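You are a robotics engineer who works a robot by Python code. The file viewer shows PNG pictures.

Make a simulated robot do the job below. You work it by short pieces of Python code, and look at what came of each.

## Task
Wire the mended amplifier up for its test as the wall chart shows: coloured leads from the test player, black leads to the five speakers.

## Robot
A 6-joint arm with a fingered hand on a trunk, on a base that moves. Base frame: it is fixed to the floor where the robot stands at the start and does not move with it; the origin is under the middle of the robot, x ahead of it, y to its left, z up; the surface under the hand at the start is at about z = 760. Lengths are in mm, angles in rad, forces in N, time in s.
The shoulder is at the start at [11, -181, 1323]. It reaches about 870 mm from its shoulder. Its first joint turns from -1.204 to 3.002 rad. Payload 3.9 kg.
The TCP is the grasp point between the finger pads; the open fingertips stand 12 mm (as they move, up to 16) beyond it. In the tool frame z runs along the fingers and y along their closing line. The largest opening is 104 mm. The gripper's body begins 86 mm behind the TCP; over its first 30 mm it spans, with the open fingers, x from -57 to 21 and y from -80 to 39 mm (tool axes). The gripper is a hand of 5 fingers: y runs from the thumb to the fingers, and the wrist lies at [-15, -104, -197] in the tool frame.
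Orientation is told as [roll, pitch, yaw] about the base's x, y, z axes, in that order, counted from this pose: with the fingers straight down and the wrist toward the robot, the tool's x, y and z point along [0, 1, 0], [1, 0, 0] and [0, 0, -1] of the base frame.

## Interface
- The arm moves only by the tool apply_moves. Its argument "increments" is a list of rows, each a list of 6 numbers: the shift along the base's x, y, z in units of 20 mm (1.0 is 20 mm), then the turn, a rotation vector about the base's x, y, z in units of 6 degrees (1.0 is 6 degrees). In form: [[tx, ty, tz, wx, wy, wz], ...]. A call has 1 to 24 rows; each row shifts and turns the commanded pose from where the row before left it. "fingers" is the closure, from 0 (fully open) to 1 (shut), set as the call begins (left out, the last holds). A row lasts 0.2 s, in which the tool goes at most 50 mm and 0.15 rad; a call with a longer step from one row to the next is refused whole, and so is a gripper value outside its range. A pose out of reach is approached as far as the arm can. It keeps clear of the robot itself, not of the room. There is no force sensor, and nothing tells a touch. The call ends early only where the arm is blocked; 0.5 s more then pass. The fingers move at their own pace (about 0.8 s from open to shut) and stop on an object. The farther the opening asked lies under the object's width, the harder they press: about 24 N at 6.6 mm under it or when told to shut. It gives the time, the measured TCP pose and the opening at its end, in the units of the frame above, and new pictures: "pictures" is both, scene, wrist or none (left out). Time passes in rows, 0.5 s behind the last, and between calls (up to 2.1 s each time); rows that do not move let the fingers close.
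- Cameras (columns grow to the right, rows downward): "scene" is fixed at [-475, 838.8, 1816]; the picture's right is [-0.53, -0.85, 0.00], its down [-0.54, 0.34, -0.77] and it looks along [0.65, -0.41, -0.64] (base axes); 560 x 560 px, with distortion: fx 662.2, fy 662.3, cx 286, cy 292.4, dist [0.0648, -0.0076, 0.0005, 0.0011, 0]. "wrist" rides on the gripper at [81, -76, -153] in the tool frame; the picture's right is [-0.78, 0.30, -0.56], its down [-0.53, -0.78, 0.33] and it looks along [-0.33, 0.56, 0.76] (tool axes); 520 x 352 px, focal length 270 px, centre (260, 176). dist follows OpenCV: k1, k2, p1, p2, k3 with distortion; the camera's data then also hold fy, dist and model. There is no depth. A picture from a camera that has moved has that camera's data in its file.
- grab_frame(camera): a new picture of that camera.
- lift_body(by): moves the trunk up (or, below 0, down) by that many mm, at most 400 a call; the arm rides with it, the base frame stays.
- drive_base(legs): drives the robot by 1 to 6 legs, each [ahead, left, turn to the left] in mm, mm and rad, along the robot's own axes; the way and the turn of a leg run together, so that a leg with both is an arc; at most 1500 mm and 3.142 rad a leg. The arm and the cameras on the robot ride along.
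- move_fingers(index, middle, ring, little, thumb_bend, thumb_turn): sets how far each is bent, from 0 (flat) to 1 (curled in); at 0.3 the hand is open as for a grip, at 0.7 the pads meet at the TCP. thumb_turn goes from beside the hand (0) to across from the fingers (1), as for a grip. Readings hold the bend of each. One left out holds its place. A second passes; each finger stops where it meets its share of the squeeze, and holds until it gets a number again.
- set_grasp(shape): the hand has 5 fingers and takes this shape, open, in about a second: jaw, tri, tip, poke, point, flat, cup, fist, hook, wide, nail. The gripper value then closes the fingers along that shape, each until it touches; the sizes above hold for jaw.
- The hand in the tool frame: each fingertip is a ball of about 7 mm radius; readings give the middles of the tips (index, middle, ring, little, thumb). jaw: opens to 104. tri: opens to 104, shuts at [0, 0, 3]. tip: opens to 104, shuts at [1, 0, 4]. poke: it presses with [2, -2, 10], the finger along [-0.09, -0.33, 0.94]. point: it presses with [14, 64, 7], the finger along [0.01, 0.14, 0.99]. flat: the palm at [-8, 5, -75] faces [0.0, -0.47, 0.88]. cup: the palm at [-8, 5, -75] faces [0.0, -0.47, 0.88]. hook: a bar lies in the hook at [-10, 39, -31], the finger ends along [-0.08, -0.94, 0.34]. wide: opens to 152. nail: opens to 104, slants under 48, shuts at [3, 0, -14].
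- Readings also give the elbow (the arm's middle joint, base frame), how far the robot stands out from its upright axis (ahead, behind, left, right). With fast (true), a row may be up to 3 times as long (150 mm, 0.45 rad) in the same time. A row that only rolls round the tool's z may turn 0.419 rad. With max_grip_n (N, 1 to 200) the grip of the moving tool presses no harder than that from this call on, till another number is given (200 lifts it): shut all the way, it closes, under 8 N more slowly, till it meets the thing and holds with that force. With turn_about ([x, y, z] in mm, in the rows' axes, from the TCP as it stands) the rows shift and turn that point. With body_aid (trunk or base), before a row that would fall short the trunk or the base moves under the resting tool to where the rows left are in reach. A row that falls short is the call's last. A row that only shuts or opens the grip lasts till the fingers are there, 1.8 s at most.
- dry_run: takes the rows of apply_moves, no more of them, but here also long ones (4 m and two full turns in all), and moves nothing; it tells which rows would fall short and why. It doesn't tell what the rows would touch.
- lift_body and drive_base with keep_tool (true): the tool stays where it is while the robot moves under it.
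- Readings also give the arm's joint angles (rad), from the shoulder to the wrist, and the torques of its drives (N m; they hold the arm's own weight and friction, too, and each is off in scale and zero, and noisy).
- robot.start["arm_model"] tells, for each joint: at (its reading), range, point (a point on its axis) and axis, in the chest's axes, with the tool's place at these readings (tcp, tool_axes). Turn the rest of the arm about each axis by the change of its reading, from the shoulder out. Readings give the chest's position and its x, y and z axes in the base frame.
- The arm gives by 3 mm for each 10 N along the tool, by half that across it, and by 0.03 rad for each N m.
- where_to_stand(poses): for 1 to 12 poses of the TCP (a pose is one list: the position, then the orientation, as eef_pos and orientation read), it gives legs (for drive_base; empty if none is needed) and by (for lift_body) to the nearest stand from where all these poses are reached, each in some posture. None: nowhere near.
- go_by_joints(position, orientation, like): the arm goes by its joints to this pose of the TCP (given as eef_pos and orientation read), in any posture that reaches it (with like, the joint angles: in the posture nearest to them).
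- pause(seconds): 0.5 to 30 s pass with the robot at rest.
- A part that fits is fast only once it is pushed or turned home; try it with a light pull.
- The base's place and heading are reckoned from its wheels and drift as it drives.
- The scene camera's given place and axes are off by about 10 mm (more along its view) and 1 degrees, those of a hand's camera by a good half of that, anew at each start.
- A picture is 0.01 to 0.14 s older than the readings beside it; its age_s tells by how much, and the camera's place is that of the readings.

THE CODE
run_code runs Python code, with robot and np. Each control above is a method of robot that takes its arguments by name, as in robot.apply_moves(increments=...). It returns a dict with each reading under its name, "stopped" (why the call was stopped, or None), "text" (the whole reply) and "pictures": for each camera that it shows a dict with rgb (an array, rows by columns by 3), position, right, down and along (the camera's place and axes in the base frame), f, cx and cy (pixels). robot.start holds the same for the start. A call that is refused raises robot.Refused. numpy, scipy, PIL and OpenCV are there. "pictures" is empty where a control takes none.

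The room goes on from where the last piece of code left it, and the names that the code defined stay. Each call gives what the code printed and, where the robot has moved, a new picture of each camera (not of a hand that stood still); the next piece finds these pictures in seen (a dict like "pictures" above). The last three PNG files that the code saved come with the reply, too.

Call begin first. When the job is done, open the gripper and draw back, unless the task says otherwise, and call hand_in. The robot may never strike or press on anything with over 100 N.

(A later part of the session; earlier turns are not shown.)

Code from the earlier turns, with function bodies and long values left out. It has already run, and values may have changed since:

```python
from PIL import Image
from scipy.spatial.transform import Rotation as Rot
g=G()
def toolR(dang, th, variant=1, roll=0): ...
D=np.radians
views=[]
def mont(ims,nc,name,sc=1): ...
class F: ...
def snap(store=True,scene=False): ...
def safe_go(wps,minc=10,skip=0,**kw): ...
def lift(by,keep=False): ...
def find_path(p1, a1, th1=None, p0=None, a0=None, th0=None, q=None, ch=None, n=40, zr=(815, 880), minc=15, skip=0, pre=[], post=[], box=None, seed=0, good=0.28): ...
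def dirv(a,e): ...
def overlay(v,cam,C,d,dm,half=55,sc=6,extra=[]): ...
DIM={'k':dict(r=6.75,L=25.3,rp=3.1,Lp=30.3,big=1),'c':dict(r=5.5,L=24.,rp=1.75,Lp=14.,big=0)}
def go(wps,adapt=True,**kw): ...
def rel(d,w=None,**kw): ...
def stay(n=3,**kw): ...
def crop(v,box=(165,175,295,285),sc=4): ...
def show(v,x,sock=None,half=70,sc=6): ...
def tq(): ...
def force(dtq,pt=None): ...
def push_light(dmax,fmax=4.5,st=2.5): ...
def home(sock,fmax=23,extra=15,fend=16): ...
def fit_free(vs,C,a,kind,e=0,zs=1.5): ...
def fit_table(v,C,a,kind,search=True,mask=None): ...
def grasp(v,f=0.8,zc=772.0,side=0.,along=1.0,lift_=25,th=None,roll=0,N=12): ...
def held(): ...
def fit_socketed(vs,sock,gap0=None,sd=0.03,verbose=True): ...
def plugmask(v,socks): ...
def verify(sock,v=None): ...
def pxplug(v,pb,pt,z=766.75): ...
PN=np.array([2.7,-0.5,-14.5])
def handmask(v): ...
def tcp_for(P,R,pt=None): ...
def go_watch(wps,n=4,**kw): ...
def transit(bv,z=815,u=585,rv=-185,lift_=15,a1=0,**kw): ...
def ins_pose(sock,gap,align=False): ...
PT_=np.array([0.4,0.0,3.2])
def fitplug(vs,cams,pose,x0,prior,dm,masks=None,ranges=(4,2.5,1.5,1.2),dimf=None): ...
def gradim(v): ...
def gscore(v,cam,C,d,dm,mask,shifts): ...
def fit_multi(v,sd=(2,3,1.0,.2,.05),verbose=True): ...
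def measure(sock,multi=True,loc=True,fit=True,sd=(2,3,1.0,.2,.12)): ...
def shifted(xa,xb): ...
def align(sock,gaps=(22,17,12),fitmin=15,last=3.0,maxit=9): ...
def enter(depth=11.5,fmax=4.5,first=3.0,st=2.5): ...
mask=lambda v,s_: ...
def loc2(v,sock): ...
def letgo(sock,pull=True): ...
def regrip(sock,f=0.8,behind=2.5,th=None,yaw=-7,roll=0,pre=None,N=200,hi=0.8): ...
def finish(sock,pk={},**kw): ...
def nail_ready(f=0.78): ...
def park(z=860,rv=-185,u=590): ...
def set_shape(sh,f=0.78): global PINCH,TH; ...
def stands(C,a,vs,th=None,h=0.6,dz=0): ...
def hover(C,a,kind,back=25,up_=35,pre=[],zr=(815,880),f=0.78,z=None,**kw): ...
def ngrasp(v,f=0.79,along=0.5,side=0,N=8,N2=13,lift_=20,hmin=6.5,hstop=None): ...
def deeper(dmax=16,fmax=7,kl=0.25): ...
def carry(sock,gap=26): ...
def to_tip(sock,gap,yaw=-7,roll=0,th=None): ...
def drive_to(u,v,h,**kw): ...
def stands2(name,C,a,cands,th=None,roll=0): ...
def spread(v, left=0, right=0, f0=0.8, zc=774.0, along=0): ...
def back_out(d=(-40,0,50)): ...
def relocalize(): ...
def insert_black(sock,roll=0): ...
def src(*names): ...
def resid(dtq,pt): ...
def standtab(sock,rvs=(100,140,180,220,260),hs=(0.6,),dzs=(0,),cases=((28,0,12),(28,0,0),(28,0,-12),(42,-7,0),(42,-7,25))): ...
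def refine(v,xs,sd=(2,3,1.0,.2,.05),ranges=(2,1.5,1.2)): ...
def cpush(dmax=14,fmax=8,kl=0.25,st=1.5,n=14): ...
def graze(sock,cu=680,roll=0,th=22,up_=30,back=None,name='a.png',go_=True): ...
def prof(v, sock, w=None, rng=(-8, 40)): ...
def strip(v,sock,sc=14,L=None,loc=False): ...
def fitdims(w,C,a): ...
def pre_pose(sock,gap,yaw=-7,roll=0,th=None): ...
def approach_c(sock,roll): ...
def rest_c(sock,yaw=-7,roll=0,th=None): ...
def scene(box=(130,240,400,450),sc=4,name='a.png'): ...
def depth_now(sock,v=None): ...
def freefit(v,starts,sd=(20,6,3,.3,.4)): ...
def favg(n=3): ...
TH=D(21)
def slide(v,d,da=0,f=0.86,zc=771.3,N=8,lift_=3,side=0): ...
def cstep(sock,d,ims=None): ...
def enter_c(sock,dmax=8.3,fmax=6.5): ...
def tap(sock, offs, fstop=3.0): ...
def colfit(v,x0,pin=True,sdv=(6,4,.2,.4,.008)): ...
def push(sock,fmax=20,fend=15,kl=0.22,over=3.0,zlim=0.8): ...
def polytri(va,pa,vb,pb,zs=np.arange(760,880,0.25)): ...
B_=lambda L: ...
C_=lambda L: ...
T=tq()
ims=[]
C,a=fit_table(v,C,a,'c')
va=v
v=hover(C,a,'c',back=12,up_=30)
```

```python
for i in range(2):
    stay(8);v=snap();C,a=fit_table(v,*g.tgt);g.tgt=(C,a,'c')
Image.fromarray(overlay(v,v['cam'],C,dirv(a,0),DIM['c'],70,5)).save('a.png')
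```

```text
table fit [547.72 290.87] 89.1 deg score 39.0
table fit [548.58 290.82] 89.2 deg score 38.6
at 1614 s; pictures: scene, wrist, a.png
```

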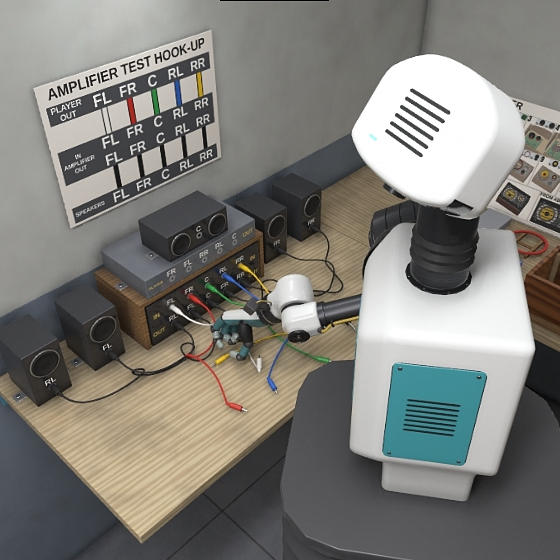

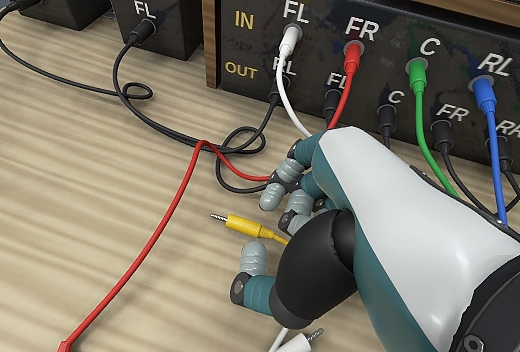

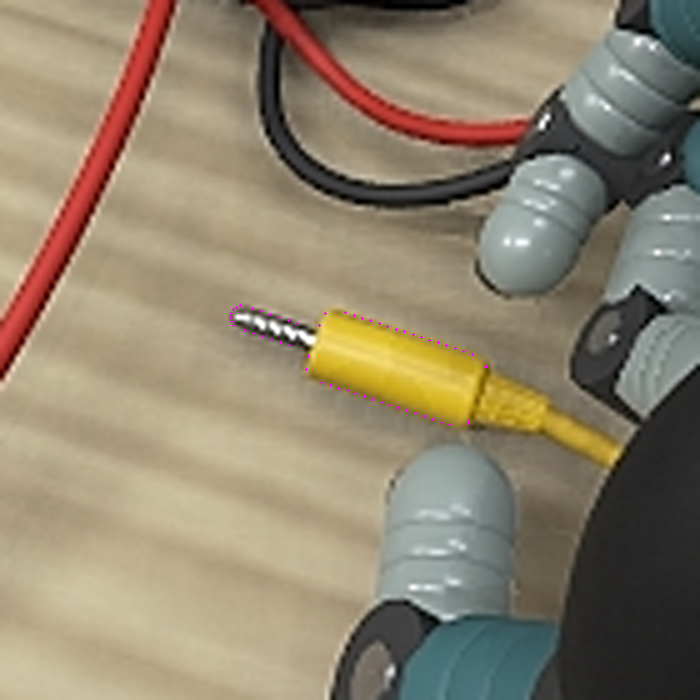

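```python
def nclose(along=2.0,N=8,N2=13,lift_=20,h0=None,hmin=6.5):
    # hand straddles the plug a little above the bench: go down to touch, shut, lift
    hz=(g.cR@PN)[2];T=tq();log=[]
    for i in range(7):
        rel([0,0,-1.1],tol=7);f_=force(tq()-T,PN);hc=g.cp[2]+hz-760+g.dz;log.append('%.1f/%.1fN'%(hc,f_[2]))
        if (f_[2]>2.5 and hc<9.5) or f_[2]>5 or hc<hmin: break
    print(' down',' '.join(log));v1=snap();stay(8,fingers=1,max_grip_n=N);v2=snap();print(' shut',g.tips[[0,4]].ravel(),g.r['opening'])
    g.ih0=np.array([-4+along,2.5,10.2,0,0.]);rel([0,0,lift_],step=7,hold=1);stay(2,fingers=1,max_grip_n=N2)
    v3=snap();g.hold=True;print(' lifted',g.tips[[0,4]].ravel(),g.r['opening']);g.ih=fit_multi(v3)
    mont([crop(w,(190,175,290,275)) for w in (v1,v2)]+[show(v3,g.ih,None,50,4)],3,'b.png');held();return v3
C,a,_=g.tgt;g.dm=DIM['c'];R=toolR(D(88),TH);hz=(R@PN)[2];g.dz=np.mean([w['p'][2]-w['cp'][2] for w in views[-3:]])
e=C-dirv(a,0)*2.5+[-1.5,0,0]-R@PN-v['p'];w_=Rot.from_matrix(R@g.cR.T).as_rotvec()
rel([e[0],e[1],760+24-hz-g.dz-g.cp[2]],w_,step=8,fingers=0.8);rel([0,0,-12.5],step=4,tol=6);va=snap()
rel([-30,0,0],step=4,tol=6,hold=1);vb=snap()
P=vb['p']+vb['R']@PN;C2,a2=fit_table(vb,np.r_[P[:2]+dirv(a,0)[:2]*2.5+[5,0],765.5],a,'c');print('plug - pinch',C2-P)
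mont([crop(va,(170,150,330,290)),overlay(vb,vb['cam'],C2,dirv(a2,0),DIM['c'],70,4)],2,'a.png')
```

```text
table fit [524.85 290.67] 89.2 deg score 29.8
plug - pinch [ 7.44  1.86 -7.24]
Traceback (most recent call last):
  File "code197", line 16, in <module>
    mont([crop(va,(170,150,330,290)),overlay(vb,vb['cam'],C2,dirv(a2,0),DIM['c'],70,4)],2,'a.png')
    ~~~~^^^^^^^^^^^^^^^^^^^^^^^^^^^^^^^^^^^^^^^^^^^^^^^^^^^^^^^^^^^^^^^^^^^^^^^^^^^^^^^^^^^^^^^^^^
  File "code10", line 8, in mont
    for i,a in enumerate(ims): M[i//nc*h:i//nc*h+h,i%nc*w:i%nc*w+w]=a
                               ~^^^^^^^^^^^^^^^^^^^^^^^^^^^^^^^^^^^
ValueError: could not broadcast input array from shape (560,560,3) into shape (560,640,3)
at 1619 s; pictures: scene, wrist
```

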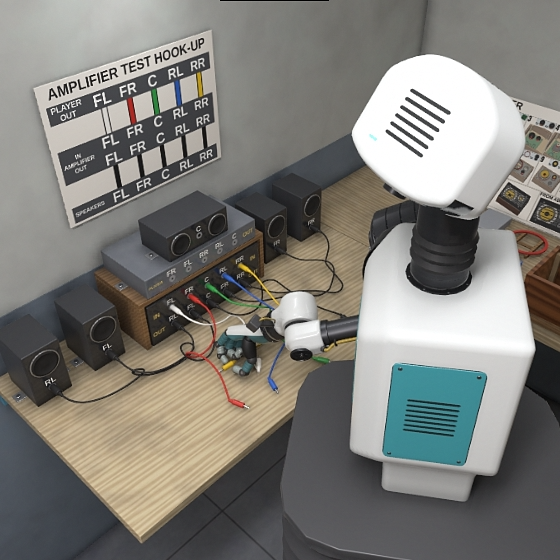

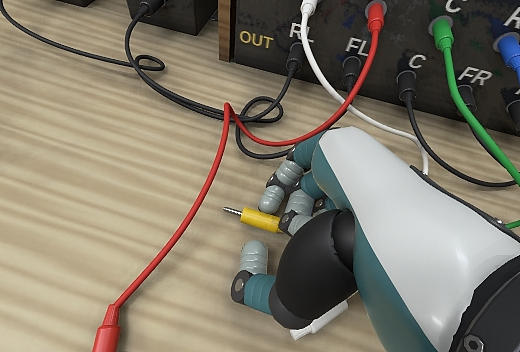

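```python
rel([3,-0.3,0],tol=6);v=nclose(along=2)
```

```text
down 10.4/-1.5N 9.3/-0.1N 8.2/0.3N 7.1/3.2N
 shut [  4.    8.5 -12.2   3.3 -13.4 -14.8] 4.9
 lifted [  4.1   7.8 -13.3   3.3 -13.4 -14.8] 4.0
multi score 21.0 C [-1.87  2.81 10.17] yaw 6.4 pitch -0.1
at 1628 s; pictures: scene, wrist, b.png
```

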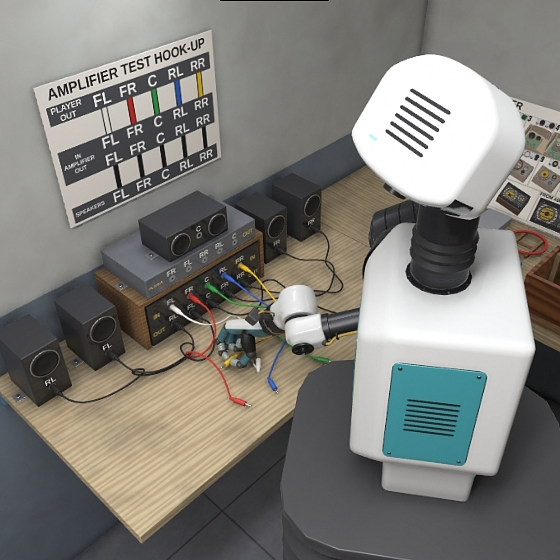

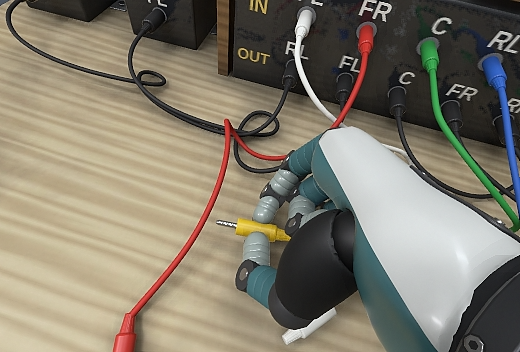

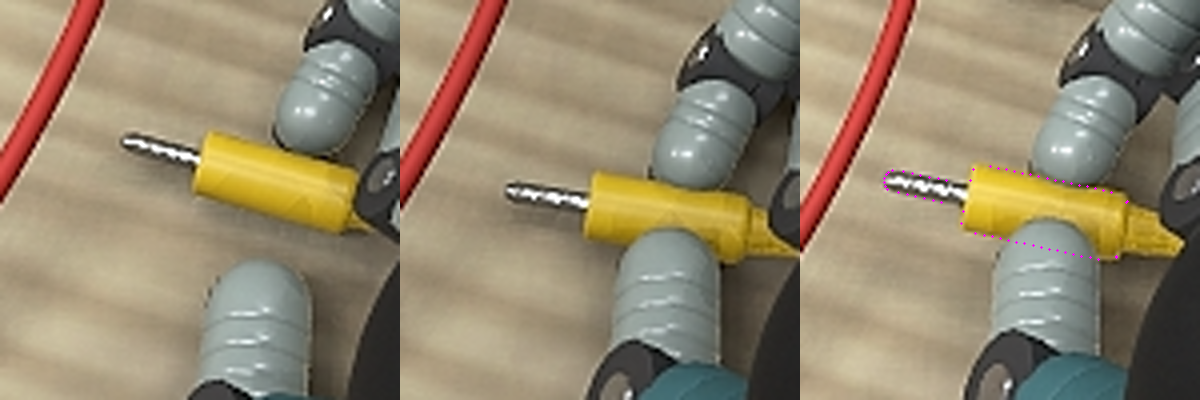

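```python
def carry_up(v_end,z=925,u=565,pre=None,zr=(850,930)):
    pre=pre if pre is not None else [(g.cp+[0,0,50],g.cR)]
    wps=find_path([u,v_end,z],0,pre=pre,skip=2,minc=12,zr=zr);go_watch(wps)
carry_up(240);drive_to(15,376,0.6);held();scene(name='b.png')
v=approach_c('P_RR',5);print(g.r['opening'])
```

```text
path q 0.10 (45.8, 6, 5) [array([521., 292., 824.]), array([543., 266., 874.]), array([565., 240., 925.])]
    [523. 288. 831.] 83 [  4.2   7.3 -13.1   3.3 -13.4 -14.8] 3.9
    [534. 277. 856.] 60 [  4.2   7.3 -13.1   3.3 -13.4 -14.8] 3.9
    [545. 262. 881.] 38 [  3.6   6.5 -12.7   3.3 -13.4 -14.8] 3.9
    [558. 249. 906.] 16 [  3.6   6.5 -12.7   3.3 -13.4 -14.8] 3.9
    [564. 240. 925.] -0 [  3.6   6.5 -12.7   3.3 -13.4 -14.8] 3.9
base [ 16.14 374.86   0.6 ] tcp [568.24 199.97 923.33]
loc 5 rings shift [-0.03  1.16] -0.01 deg res 0.05 view dev [-0.    0.    0.42] vs cmd [-0.77 -0.22  0.9 ] [ 0.01 -0.14 -0.05]
multi score 17.6 C [-2.21  2.62 10.16] yaw 7.1 pitch 0.7
C [-2.23  2.39 10.19] yaw 6.7 pitch 0.8 tipz 10.6 sc 18 | rings 3 0.38 tip-sock [-29.5   -0.11   0.72] dir -0.3 -0.2
C [-2.12  2.48 10.2 ] yaw 6.1 pitch 0.9 tipz 10.6 sc 20 | rings 1 0.01 tip-sock [-20.85  -0.11  -0.08] dir -0.8 -0.2
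C [-2.13  2.25 10.17] yaw 7.0 pitch 0.7 tipz 10.5 sc 15 | rings 1 0.00 tip-sock [-15.53  -0.01  -0.66] dir 0.1 -0.4
 last check: shift 3.1 px score 14
no rings
C [-2.09  2.39 10.17] yaw 6.6 pitch 0.7 tipz 10.5 sc 18 | rings 0 0.00 tip-sock [-12.7   -0.13  -0.18] dir -0.3 -0.3
 last check: shift 0.3 px score 15
(6.0, 7, 1) cam at depth 10 [ 685.  253. 1085.]
4.0
at 1644 s; pictures: scene, wrist, c.png, b.png, a.png
```

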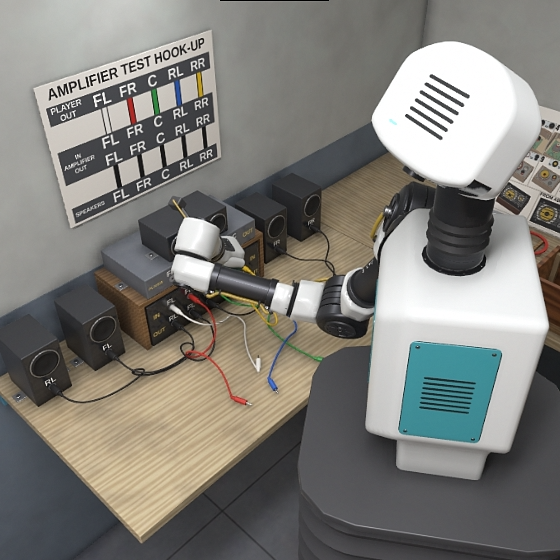

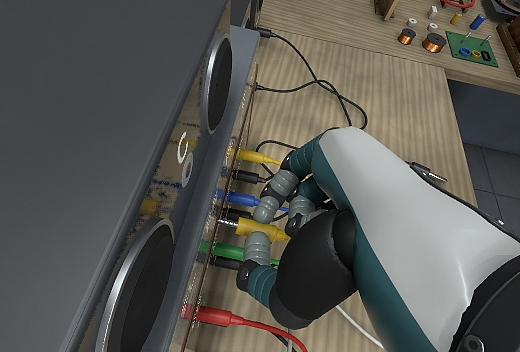

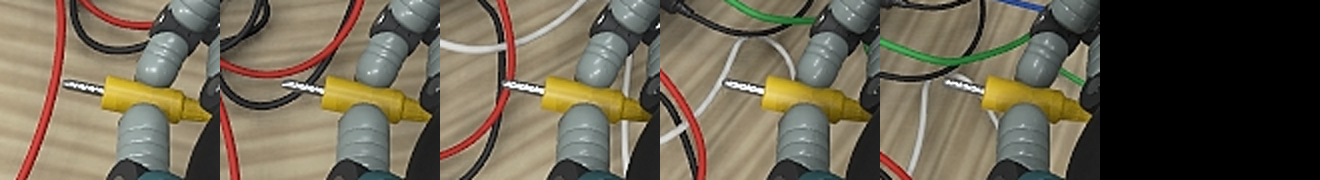

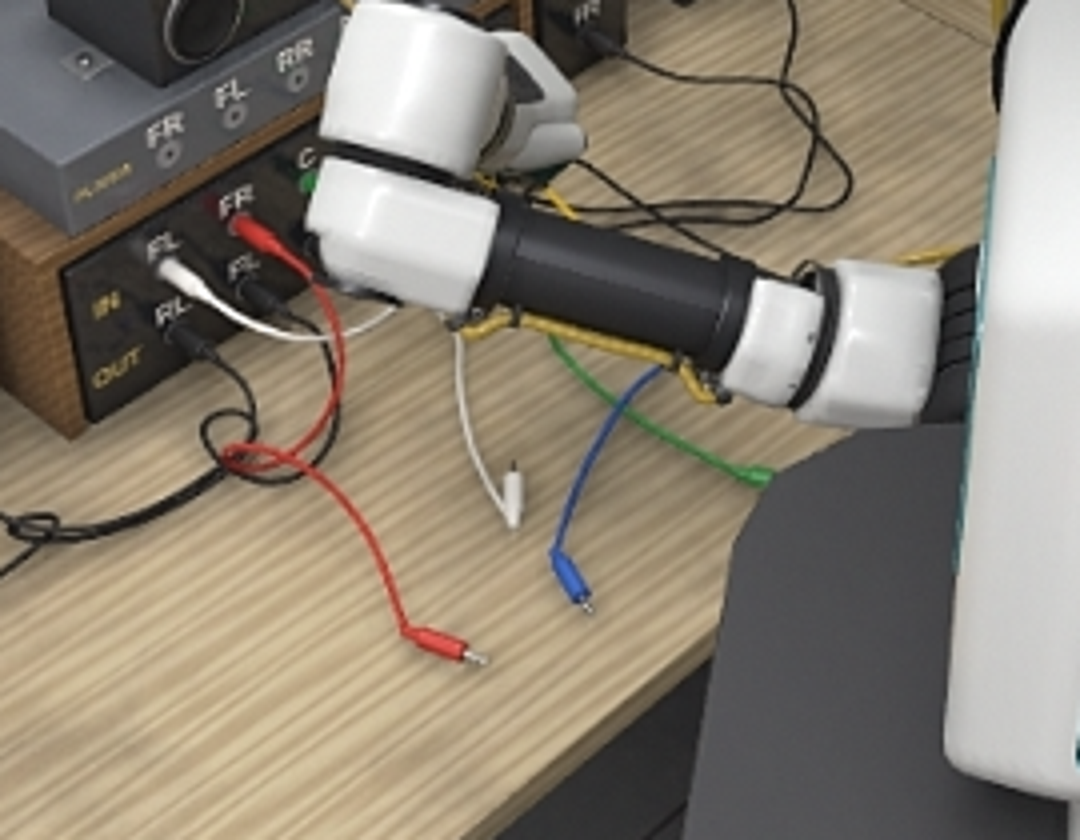

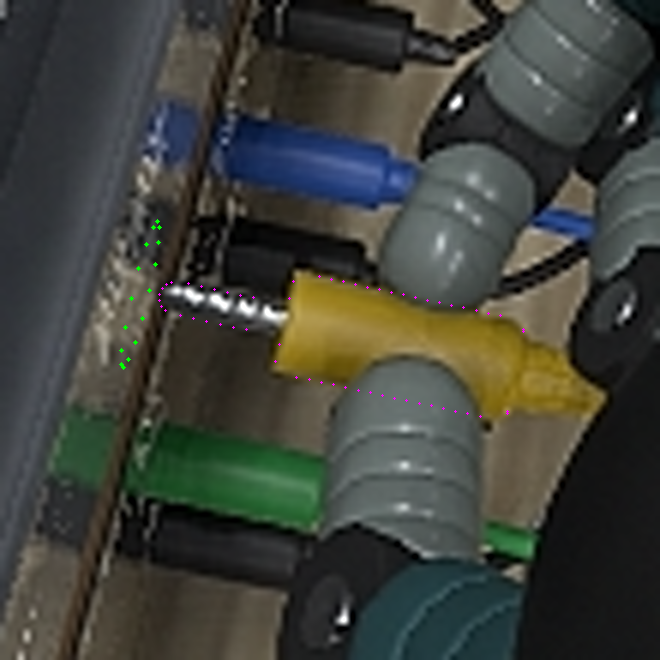

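```python
g.off=0;ok=tap('P_RR',(0,-2,2));print(ok,g.off)
```

```text
offset 0
[4.6 0.  0. ] dep 1.6 real 1.5 F [-0.93  0.11 -0.58] slip -0.1 yaw 7.0 op 4.0
[1.6 0.  0. ] dep 3.2 real 3.4 F [-1.87 -0.06 -0.42] slip -0.1 yaw 9.9 op 4.0
True 0
at 1646 s; pictures: scene, wrist, b.png
```

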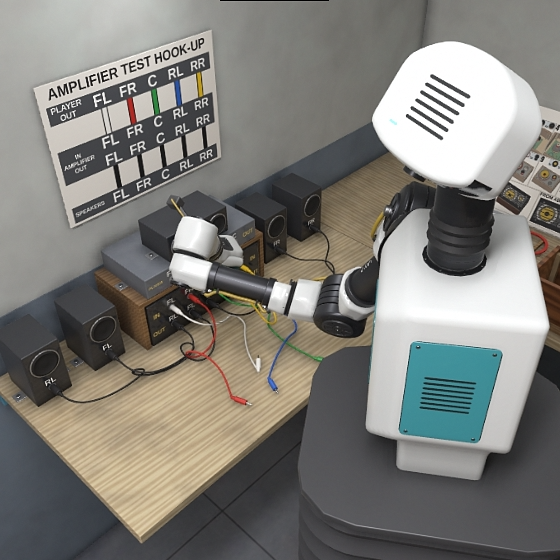

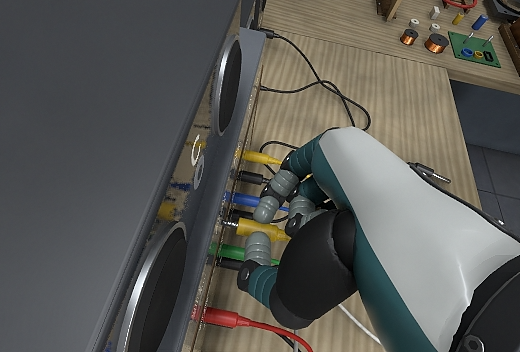

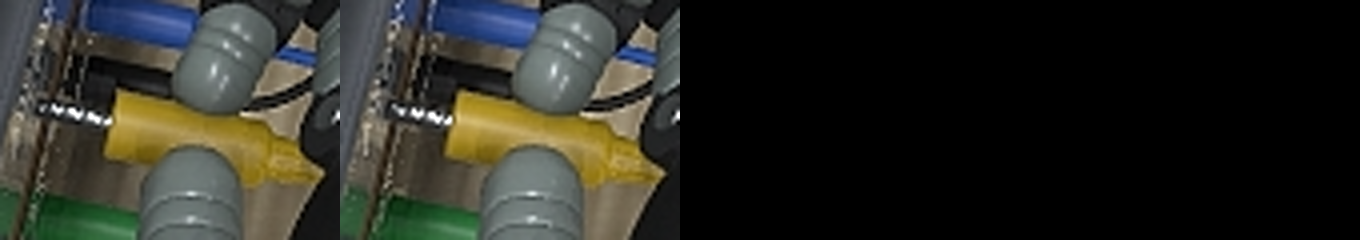

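```python
enter_c('P_RR',dmax=8.3,fmax=6)
```

```text
[1.5 0.  0. ] dep 4.7 real 3.9 F [-3.08  0.21 -0.07] slip -0.6 yaw 9.0 op 3.6
[ 1.5 -0.  -0.1] dep 6.2 real 3.9 F [-4.4  -0.51 -0.42] slip -0.4 yaw 8.2 op 3.6
[ 1.5 -0.3 -0.2] dep 7.7 real 7.1 F [-4.15 -0.18 -0.01] slip -0.4 yaw 8.4 op 2.6
[ 1.5 -0.2 -0.1] dep 9.2 real 7.7 F [-5.91  0.74 -0.16] slip -0.5 yaw 9.1 op 3.7
[ 1.5  0.1 -0.2] dep 10.7 real 7.8 F [-7.65  1.5   1.25] slip -0.5 yaw 9.2 op 3.7
lat [-0.34 -0.62]
at 1651 s; pictures: scene, wrist, b.png
```

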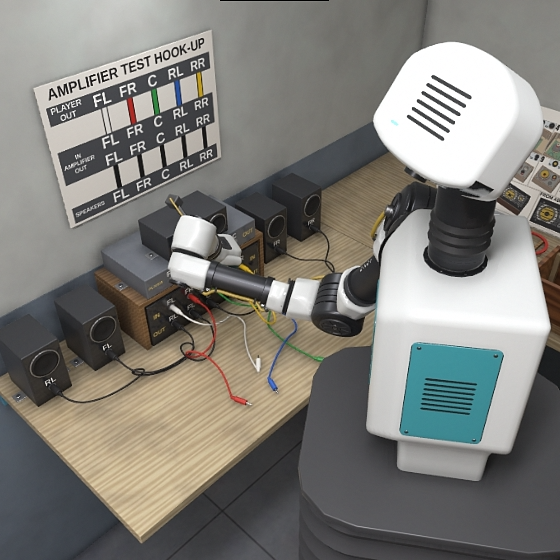

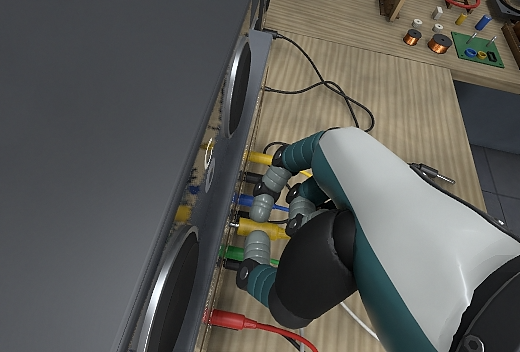

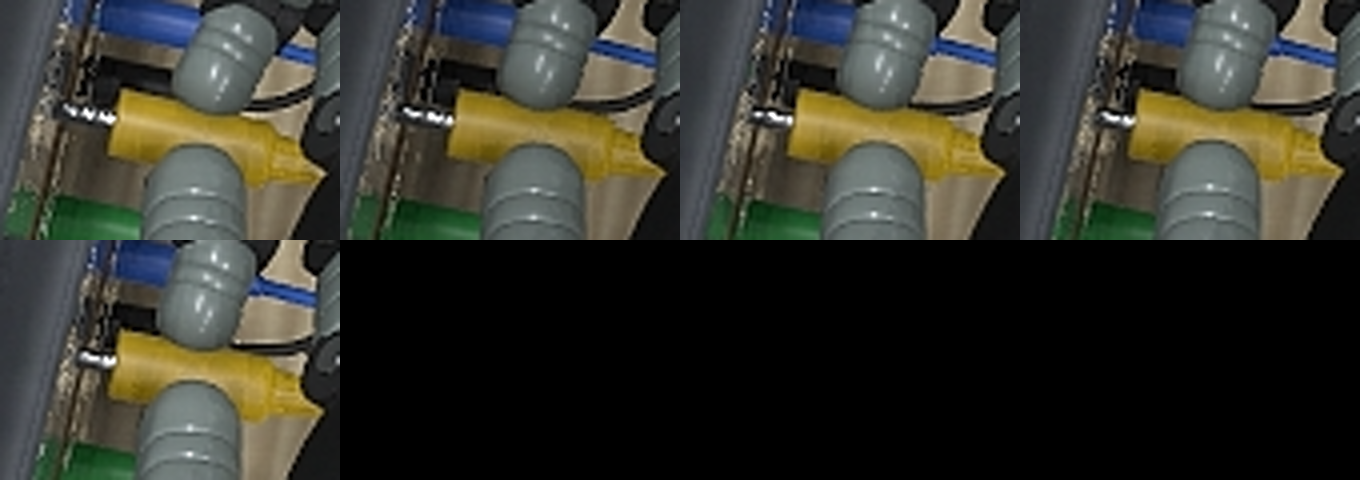

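```python
def rest_c(sock,yaw=-7,roll=0,th=None,hi=0.15):
    rel([min(0,g.f[0]+0.7)/2.3,0,0],tol=10)
    to_tip(sock,6,yaw=yaw,roll=roll,th=th)
    return finish(sock,pk=dict(fend=16,fmax=21,over=2.0),N=22,behind=4,yaw=yaw,roll=roll,th=th,hi=hi)
x=rest_c('P_RR')
```

```text
margin -0.00 jump 0.06 minq6 1.92 [ 0.22  0.46  0.    1.77 -0.28 -2.01  2.25]
Traceback (most recent call last):
  File "code84", line 5, in to_tip
    rel([-22,0,22],step=8);rel([-28,0,30],step=15)
                           ~~~^^^^^^^^^^^^^^^^^^^^
  File "code30", line 12, in rel
    return go([(g.cp+np.array(d,float),R)],**kw)
  File "code30", line 4, in go
    r=_go(wps,**kw)
  File "code15", line 6, in go
    check(P); raise RuntimeError('path not ok')
              ^^^^^^^^^^^^^^^^^^^^^^^^^^^^^^^^^
RuntimeError: path not ok
at 1654 s; pictures: scene, wrist
```

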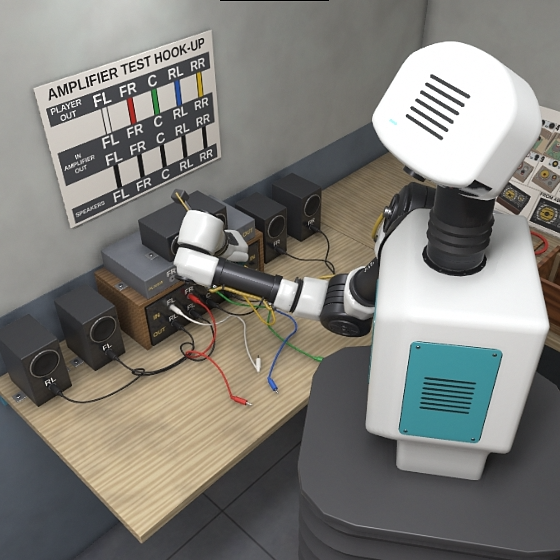

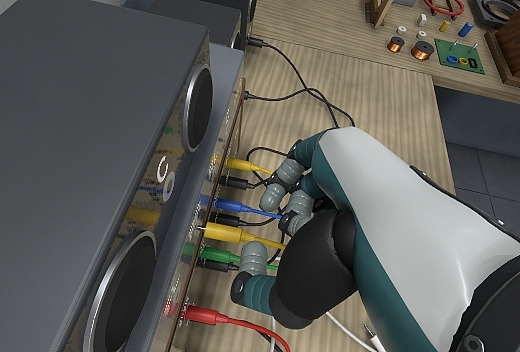

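```python
print(g.r['trunk travel left (down, up)'])
lift(30);lift(30,keep=True);rel([-28,0,0],step=12)
set_shape('tip',0.8);stay(1,max_grip_n=200);F.obs=[];v=relocalize()
pre_pose('P_RR',6)
x=finish('P_RR',pk=dict(fend=16,fmax=21,over=2.0),N=22,behind=4,hi=0.15)
```

```text
[-393.0, 64.0]
chest [  -4.93  356.3  1319.03] tcp [653.71 193.82 954.93]
chest [  -5.87  357.13 1348.33] tcp [652.22 194.06 955.03]
loc 3 rings shift [0.6  0.18] -0.10 deg res 0.16 view dev [0.   0.   0.42] vs cmd [0.59 0.45 0.54] [ 0.01 -0.13  0.04]
gap 6.1 yaw 1.0 pitch 2.1 [ 0.01 -0.12 -0.14] score 68 next best 59 at 3.9
 before closing, error [ 0.11 -0.13 -0.23]
 regrip sep 19.0 [ 0.6  9.1  3.8 -0.4 -9.9  1.4] [ 0.07 -0.23  0.22]
  push adv:moved/F 4:0.5/5N 6:1.6/8N 8:4.1/10N 10:4.2/12N 12:8.0/10N 14:8.5/13N 16:9.1/13N 18:9.4/18N lat [0.73 0.53] F [-18.09   0.54   1.5 ] [ 0.6  9.1  3.8 -1.8 -9.1  2.3]
  pull [ 1.55 -0.13 -3.52]
 rings 4 res 0.11 dev [-0.08 -0.15  0.04]
gap -0.6 yaw -0.4 pitch 0.2 [ 0.    0.07 -0.29] score 35 next best 32 at 2.2
 GAP P_RR -0.61 [-0.66  0.35] [ 0.    0.07 -0.04]
DONE P_RR
at 1683 s; pictures: scene, wrist, c.png
```

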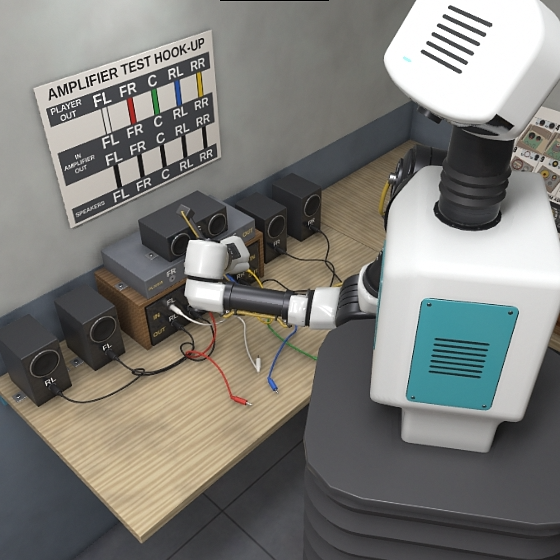

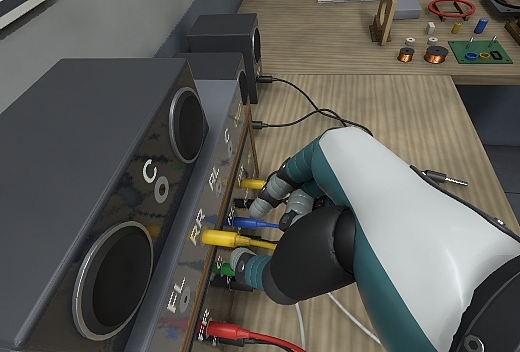

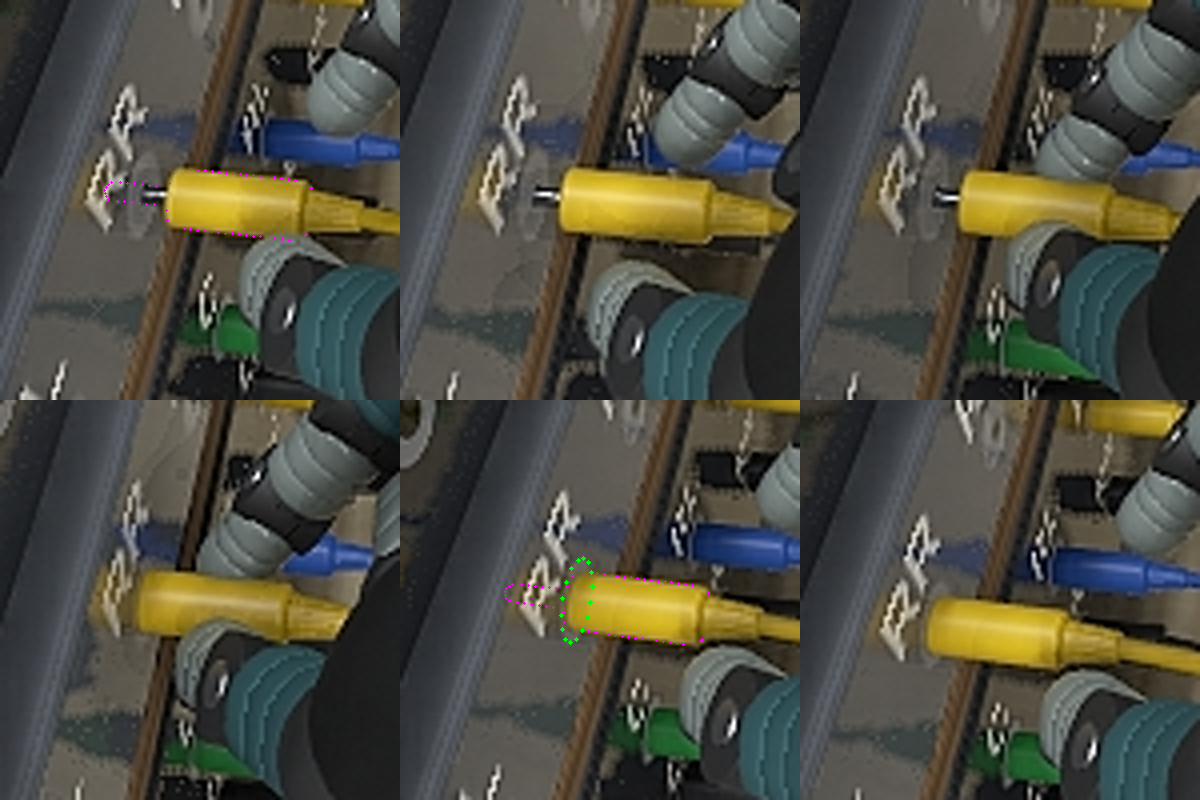

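```python
back_out((-45,10,30))
wps=find_path([470,300,900],D(130),zr=(915,960),n=80);go(wps)
set_shape('nail')
v=hover((420,240),D(163),'c',up_=50,back=25,zr=(850,900))
scene(name='b.png')
```

```text
path q 0.28 (51.5, 0, 23) [array([561., 238., 942.]), array([516., 269., 921.]), array([470., 300., 900.])]
path q 0.48 (48.3, 6, 5) [array([455., 267., 863.]), array([440., 234., 826.]), array([440., 234., 801.])]
table fit [426.65 244.54] 168.9 deg score 13.3
at 1695 s; pictures: scene, wrist, a.png, b.png
```

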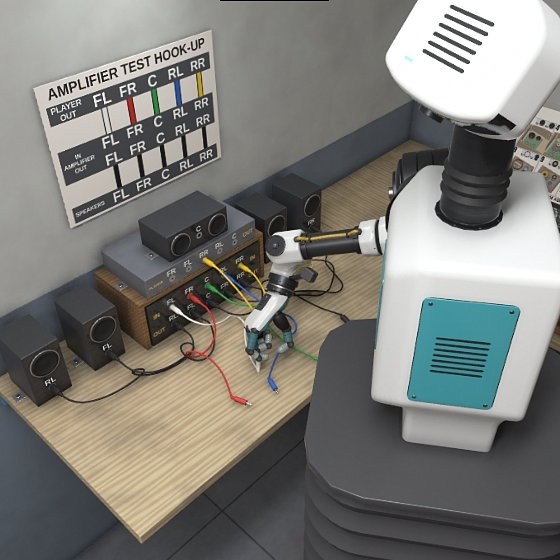

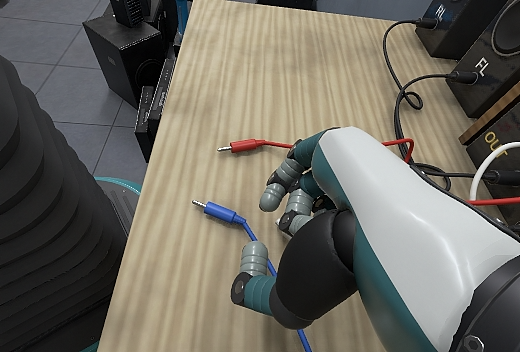

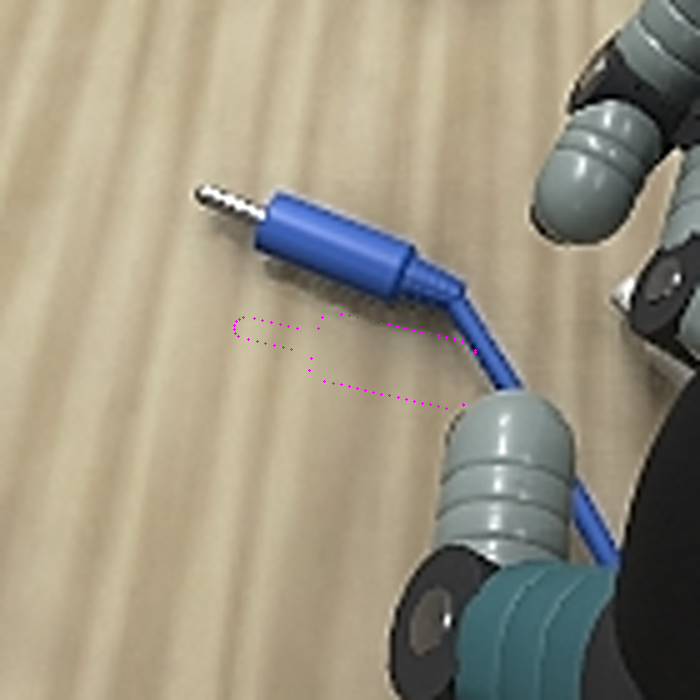

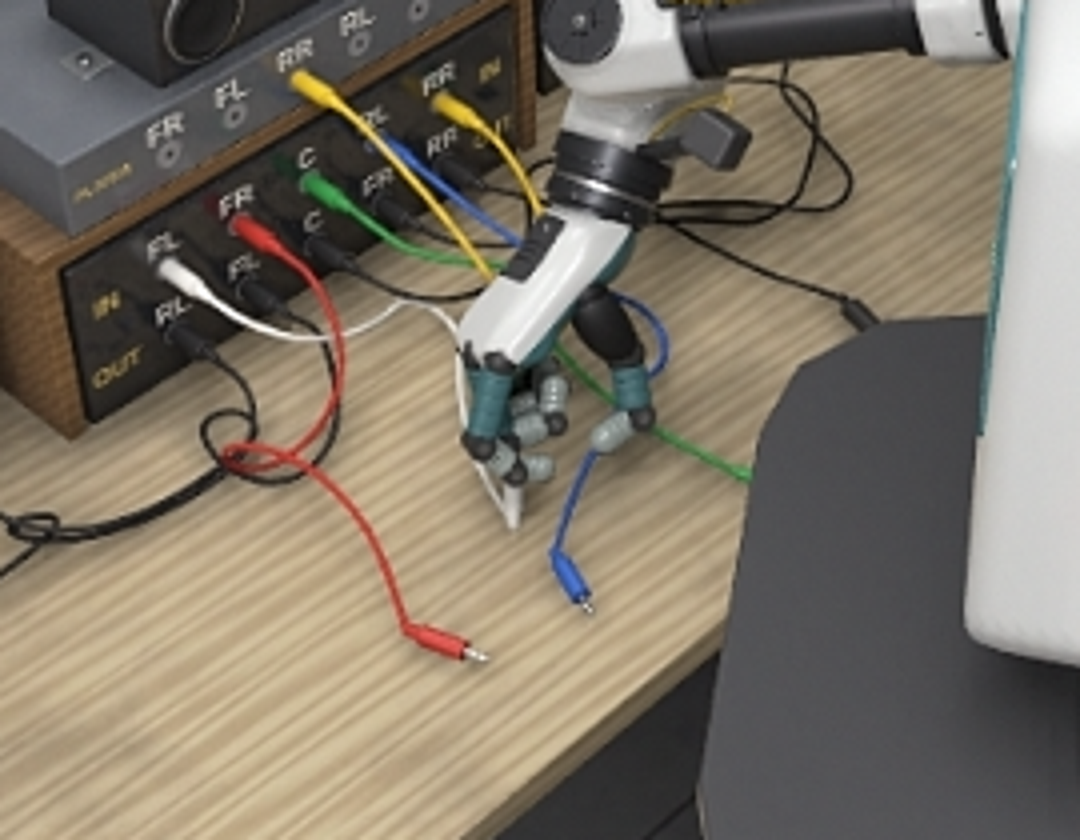

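```python
C,a=pxplug(v,(221,212.5),(193,201.5),765.5);C,a=fit_table(v,C,a,'c');va=v
v=hover(C,a,'c',back=25);fit_free([va,v],*g.tgt)
v=ngrasp(v,f=0.8,along=2.3);print(g.r['opening'])
```

```text
[416.95 264.08 765.5 ] 159.33553052842942
table fit [415.9  264.42] 159.3 deg score 41.7
path q 0.72 (33.3, 6, 5) [array([438., 246., 815.]), array([435., 258., 811.]), array([435., 258., 786.])]
table fit [414.95 264.05] 159.3 deg score 36.8
free fit [414.97 264.48 765.51] [148.57 -22.26] score 63
table fit [415.85 264.81] 159.5 deg score 26.4
 down 11.9/11.9/-0.1N 10.7/11.5/3.0N 9.7/10.4/5.0N
 shut [  4.1   7.2 -12.6   2.8 -12.9 -15.6]
 on bench C [-2.38  1.    9.46] yaw 0.0 pitch -0.0 pinch [-3.57  2.85 14.07]
 lifted [  4.1   7.2 -12.6   1.9 -13.1 -14.3]
multi score 21.8 C [-1.58  3.69  9.4 ] yaw 5.1 pitch -0.2
3.0
at 1705 s; pictures: scene, wrist, a.png, b.png
```

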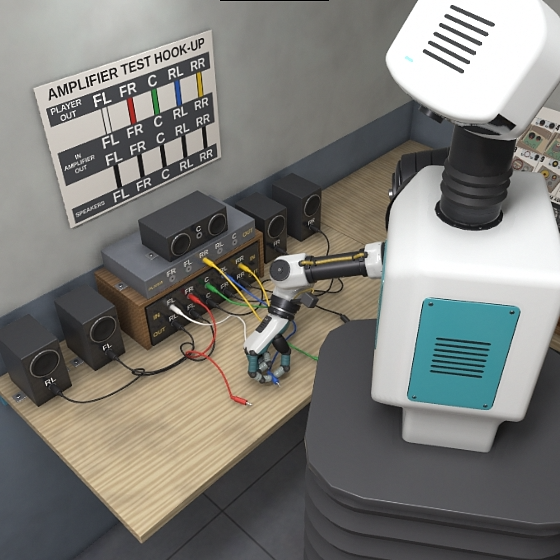

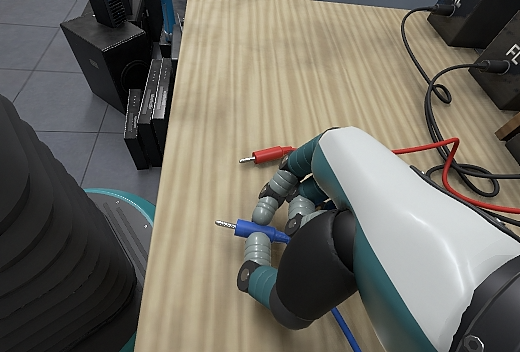

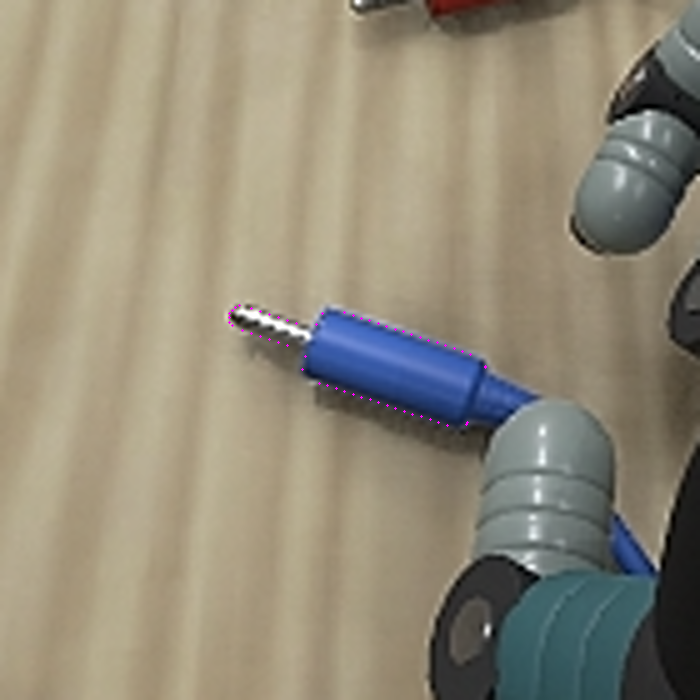

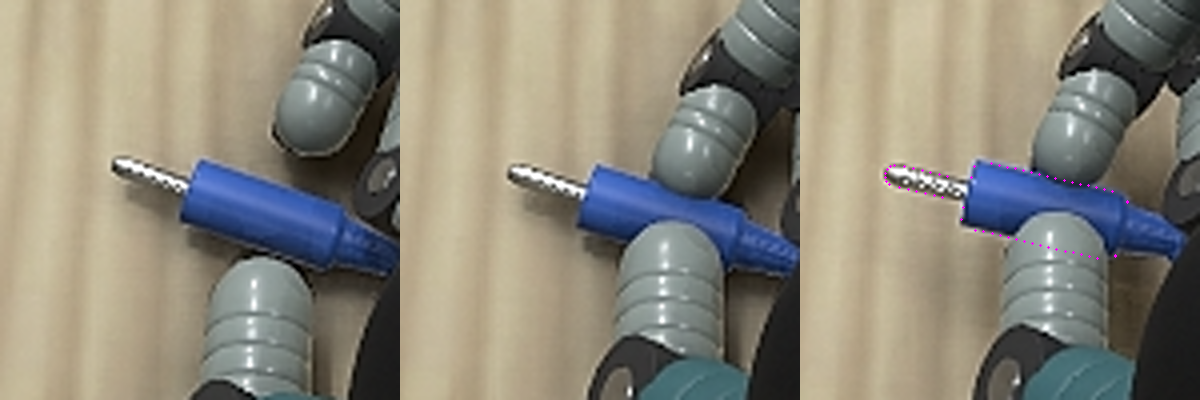

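```python
g.ih0[2]=9.5
wps=find_path([500,215,880],0,pre=[(g.cp+[10,0,45],g.cR)],skip=2,minc=12,zr=(830,900),n=80);go_watch(wps)
scene(name='b.png')
```

```text
path q 0.17 (45.1, 6, 5) [array([424., 266., 821.]), array([449., 249., 840.]), array([475., 232., 860.]), array([500., 215., 880.])]
    [426. 263. 823.] 154 [  4.1   7.2 -12.6   1.9 -13.1 -14.3] 3.0
    [436. 257. 831.] 133 [  4.1   7.2 -12.6   1.9 -13.1 -14.3] 3.0
    [447. 250. 839.] 111 [  4.1   7.2 -12.6   1.9 -13.1 -14.3] 3.0
    [456. 243. 847.] 90 [  4.1   7.2 -12.6   1.9 -13.1 -14.3] 3.0
    [467. 237. 854.] 69 [  4.1   7.2 -12.6   1.9 -13.1 -14.3] 3.0
    [478. 229. 862.] 48 [  4.1   7.2 -12.6   1.9 -13.1 -14.3] 3.0
    [487. 224. 870.] 27 [  4.1   7.2 -12.6   3.8 -12.6 -14.1] 3.0
    [497. 216. 878.] 5 [  4.1   7.2 -12.6   2.5 -13.6 -14.1] 3.0
    [502. 214. 880.] 0 [  4.1   7.2 -12.6   2.5 -13.6 -14.1] 3.0
at 1717 s; pictures: scene, wrist, c.png, b.png
```

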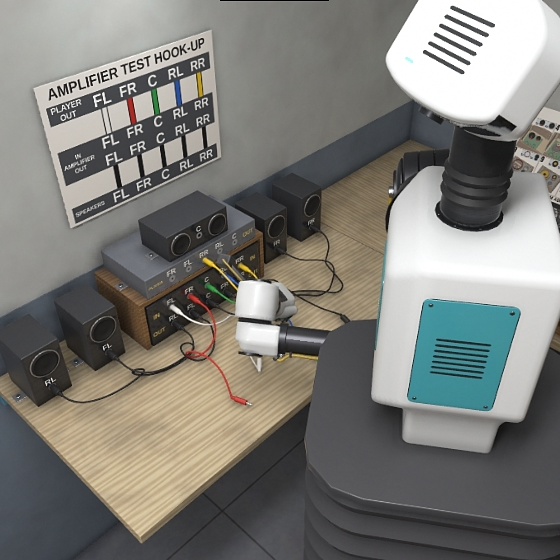

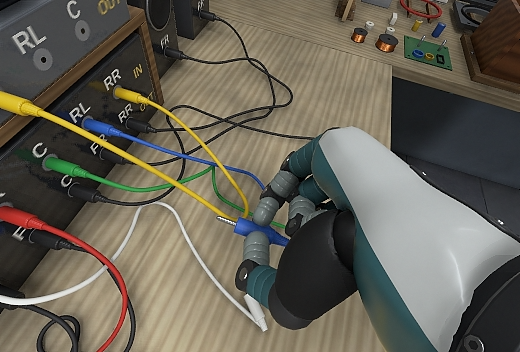

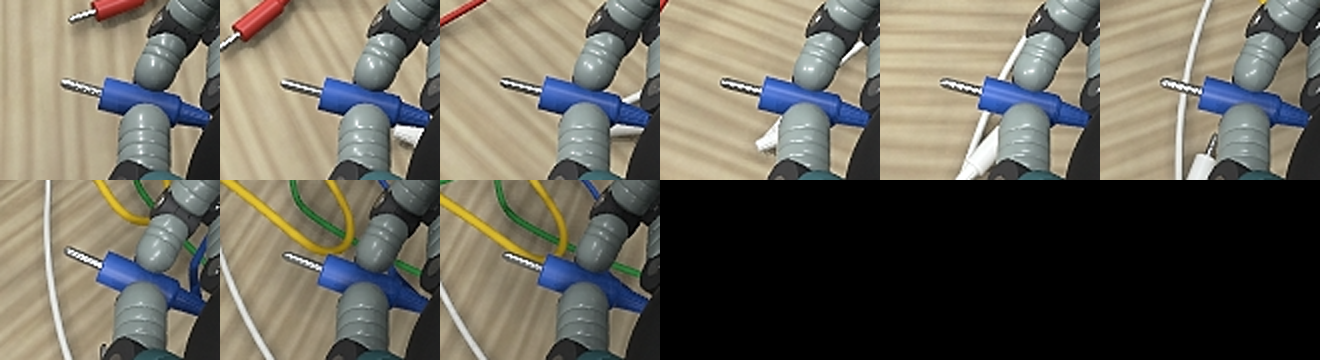

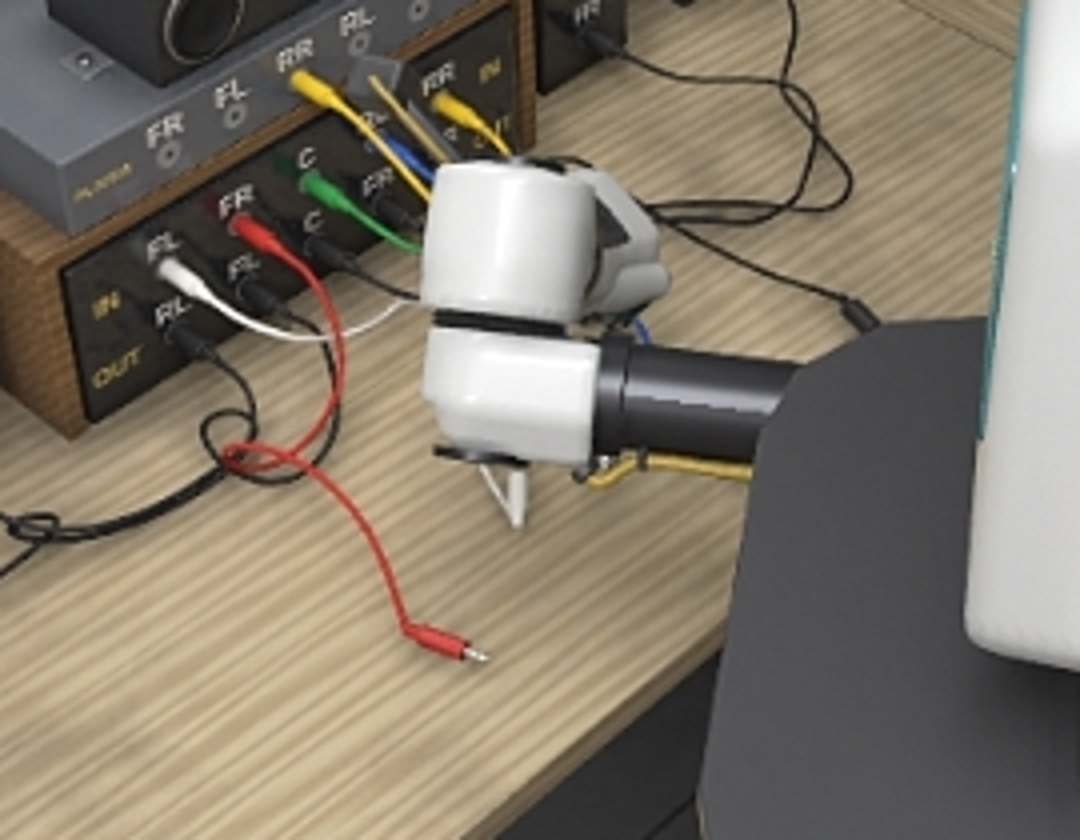

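```python
vlift=v
safe_go([(np.array([520,200,925.]),g.cR),(np.array([580,190,935.]),g.cR)],skip=2,step=12);held()
drive_to(15,330,0.6);held();v=relocalize();g.ih=fit_multi(v);print(g.r['opening'],g.tips[[0,4]].ravel())
mont([crop(vlift,(205,195,295,260),8),crop(v,(205,195,295,260),8)],2,'b.png')
```

```text
base [ 12.75 330.59   0.6 ] tcp [578.69 140.75 935.83]
loc 2 rings shift [ 0.33 -0.42] -0.01 deg res 0.01 view dev [ 0.   -0.    0.11] vs cmd [ 0.09  0.48 -0.63] [ 0.02 -0.04 -0.03]
multi score 18.8 C [-1.72  3.7   9.48] yaw 3.4 pitch -0.1
3.0 [  4.1   7.2 -12.6   1.9 -13.  -15.1]
at 1722 s; pictures: scene, wrist, b.png
```

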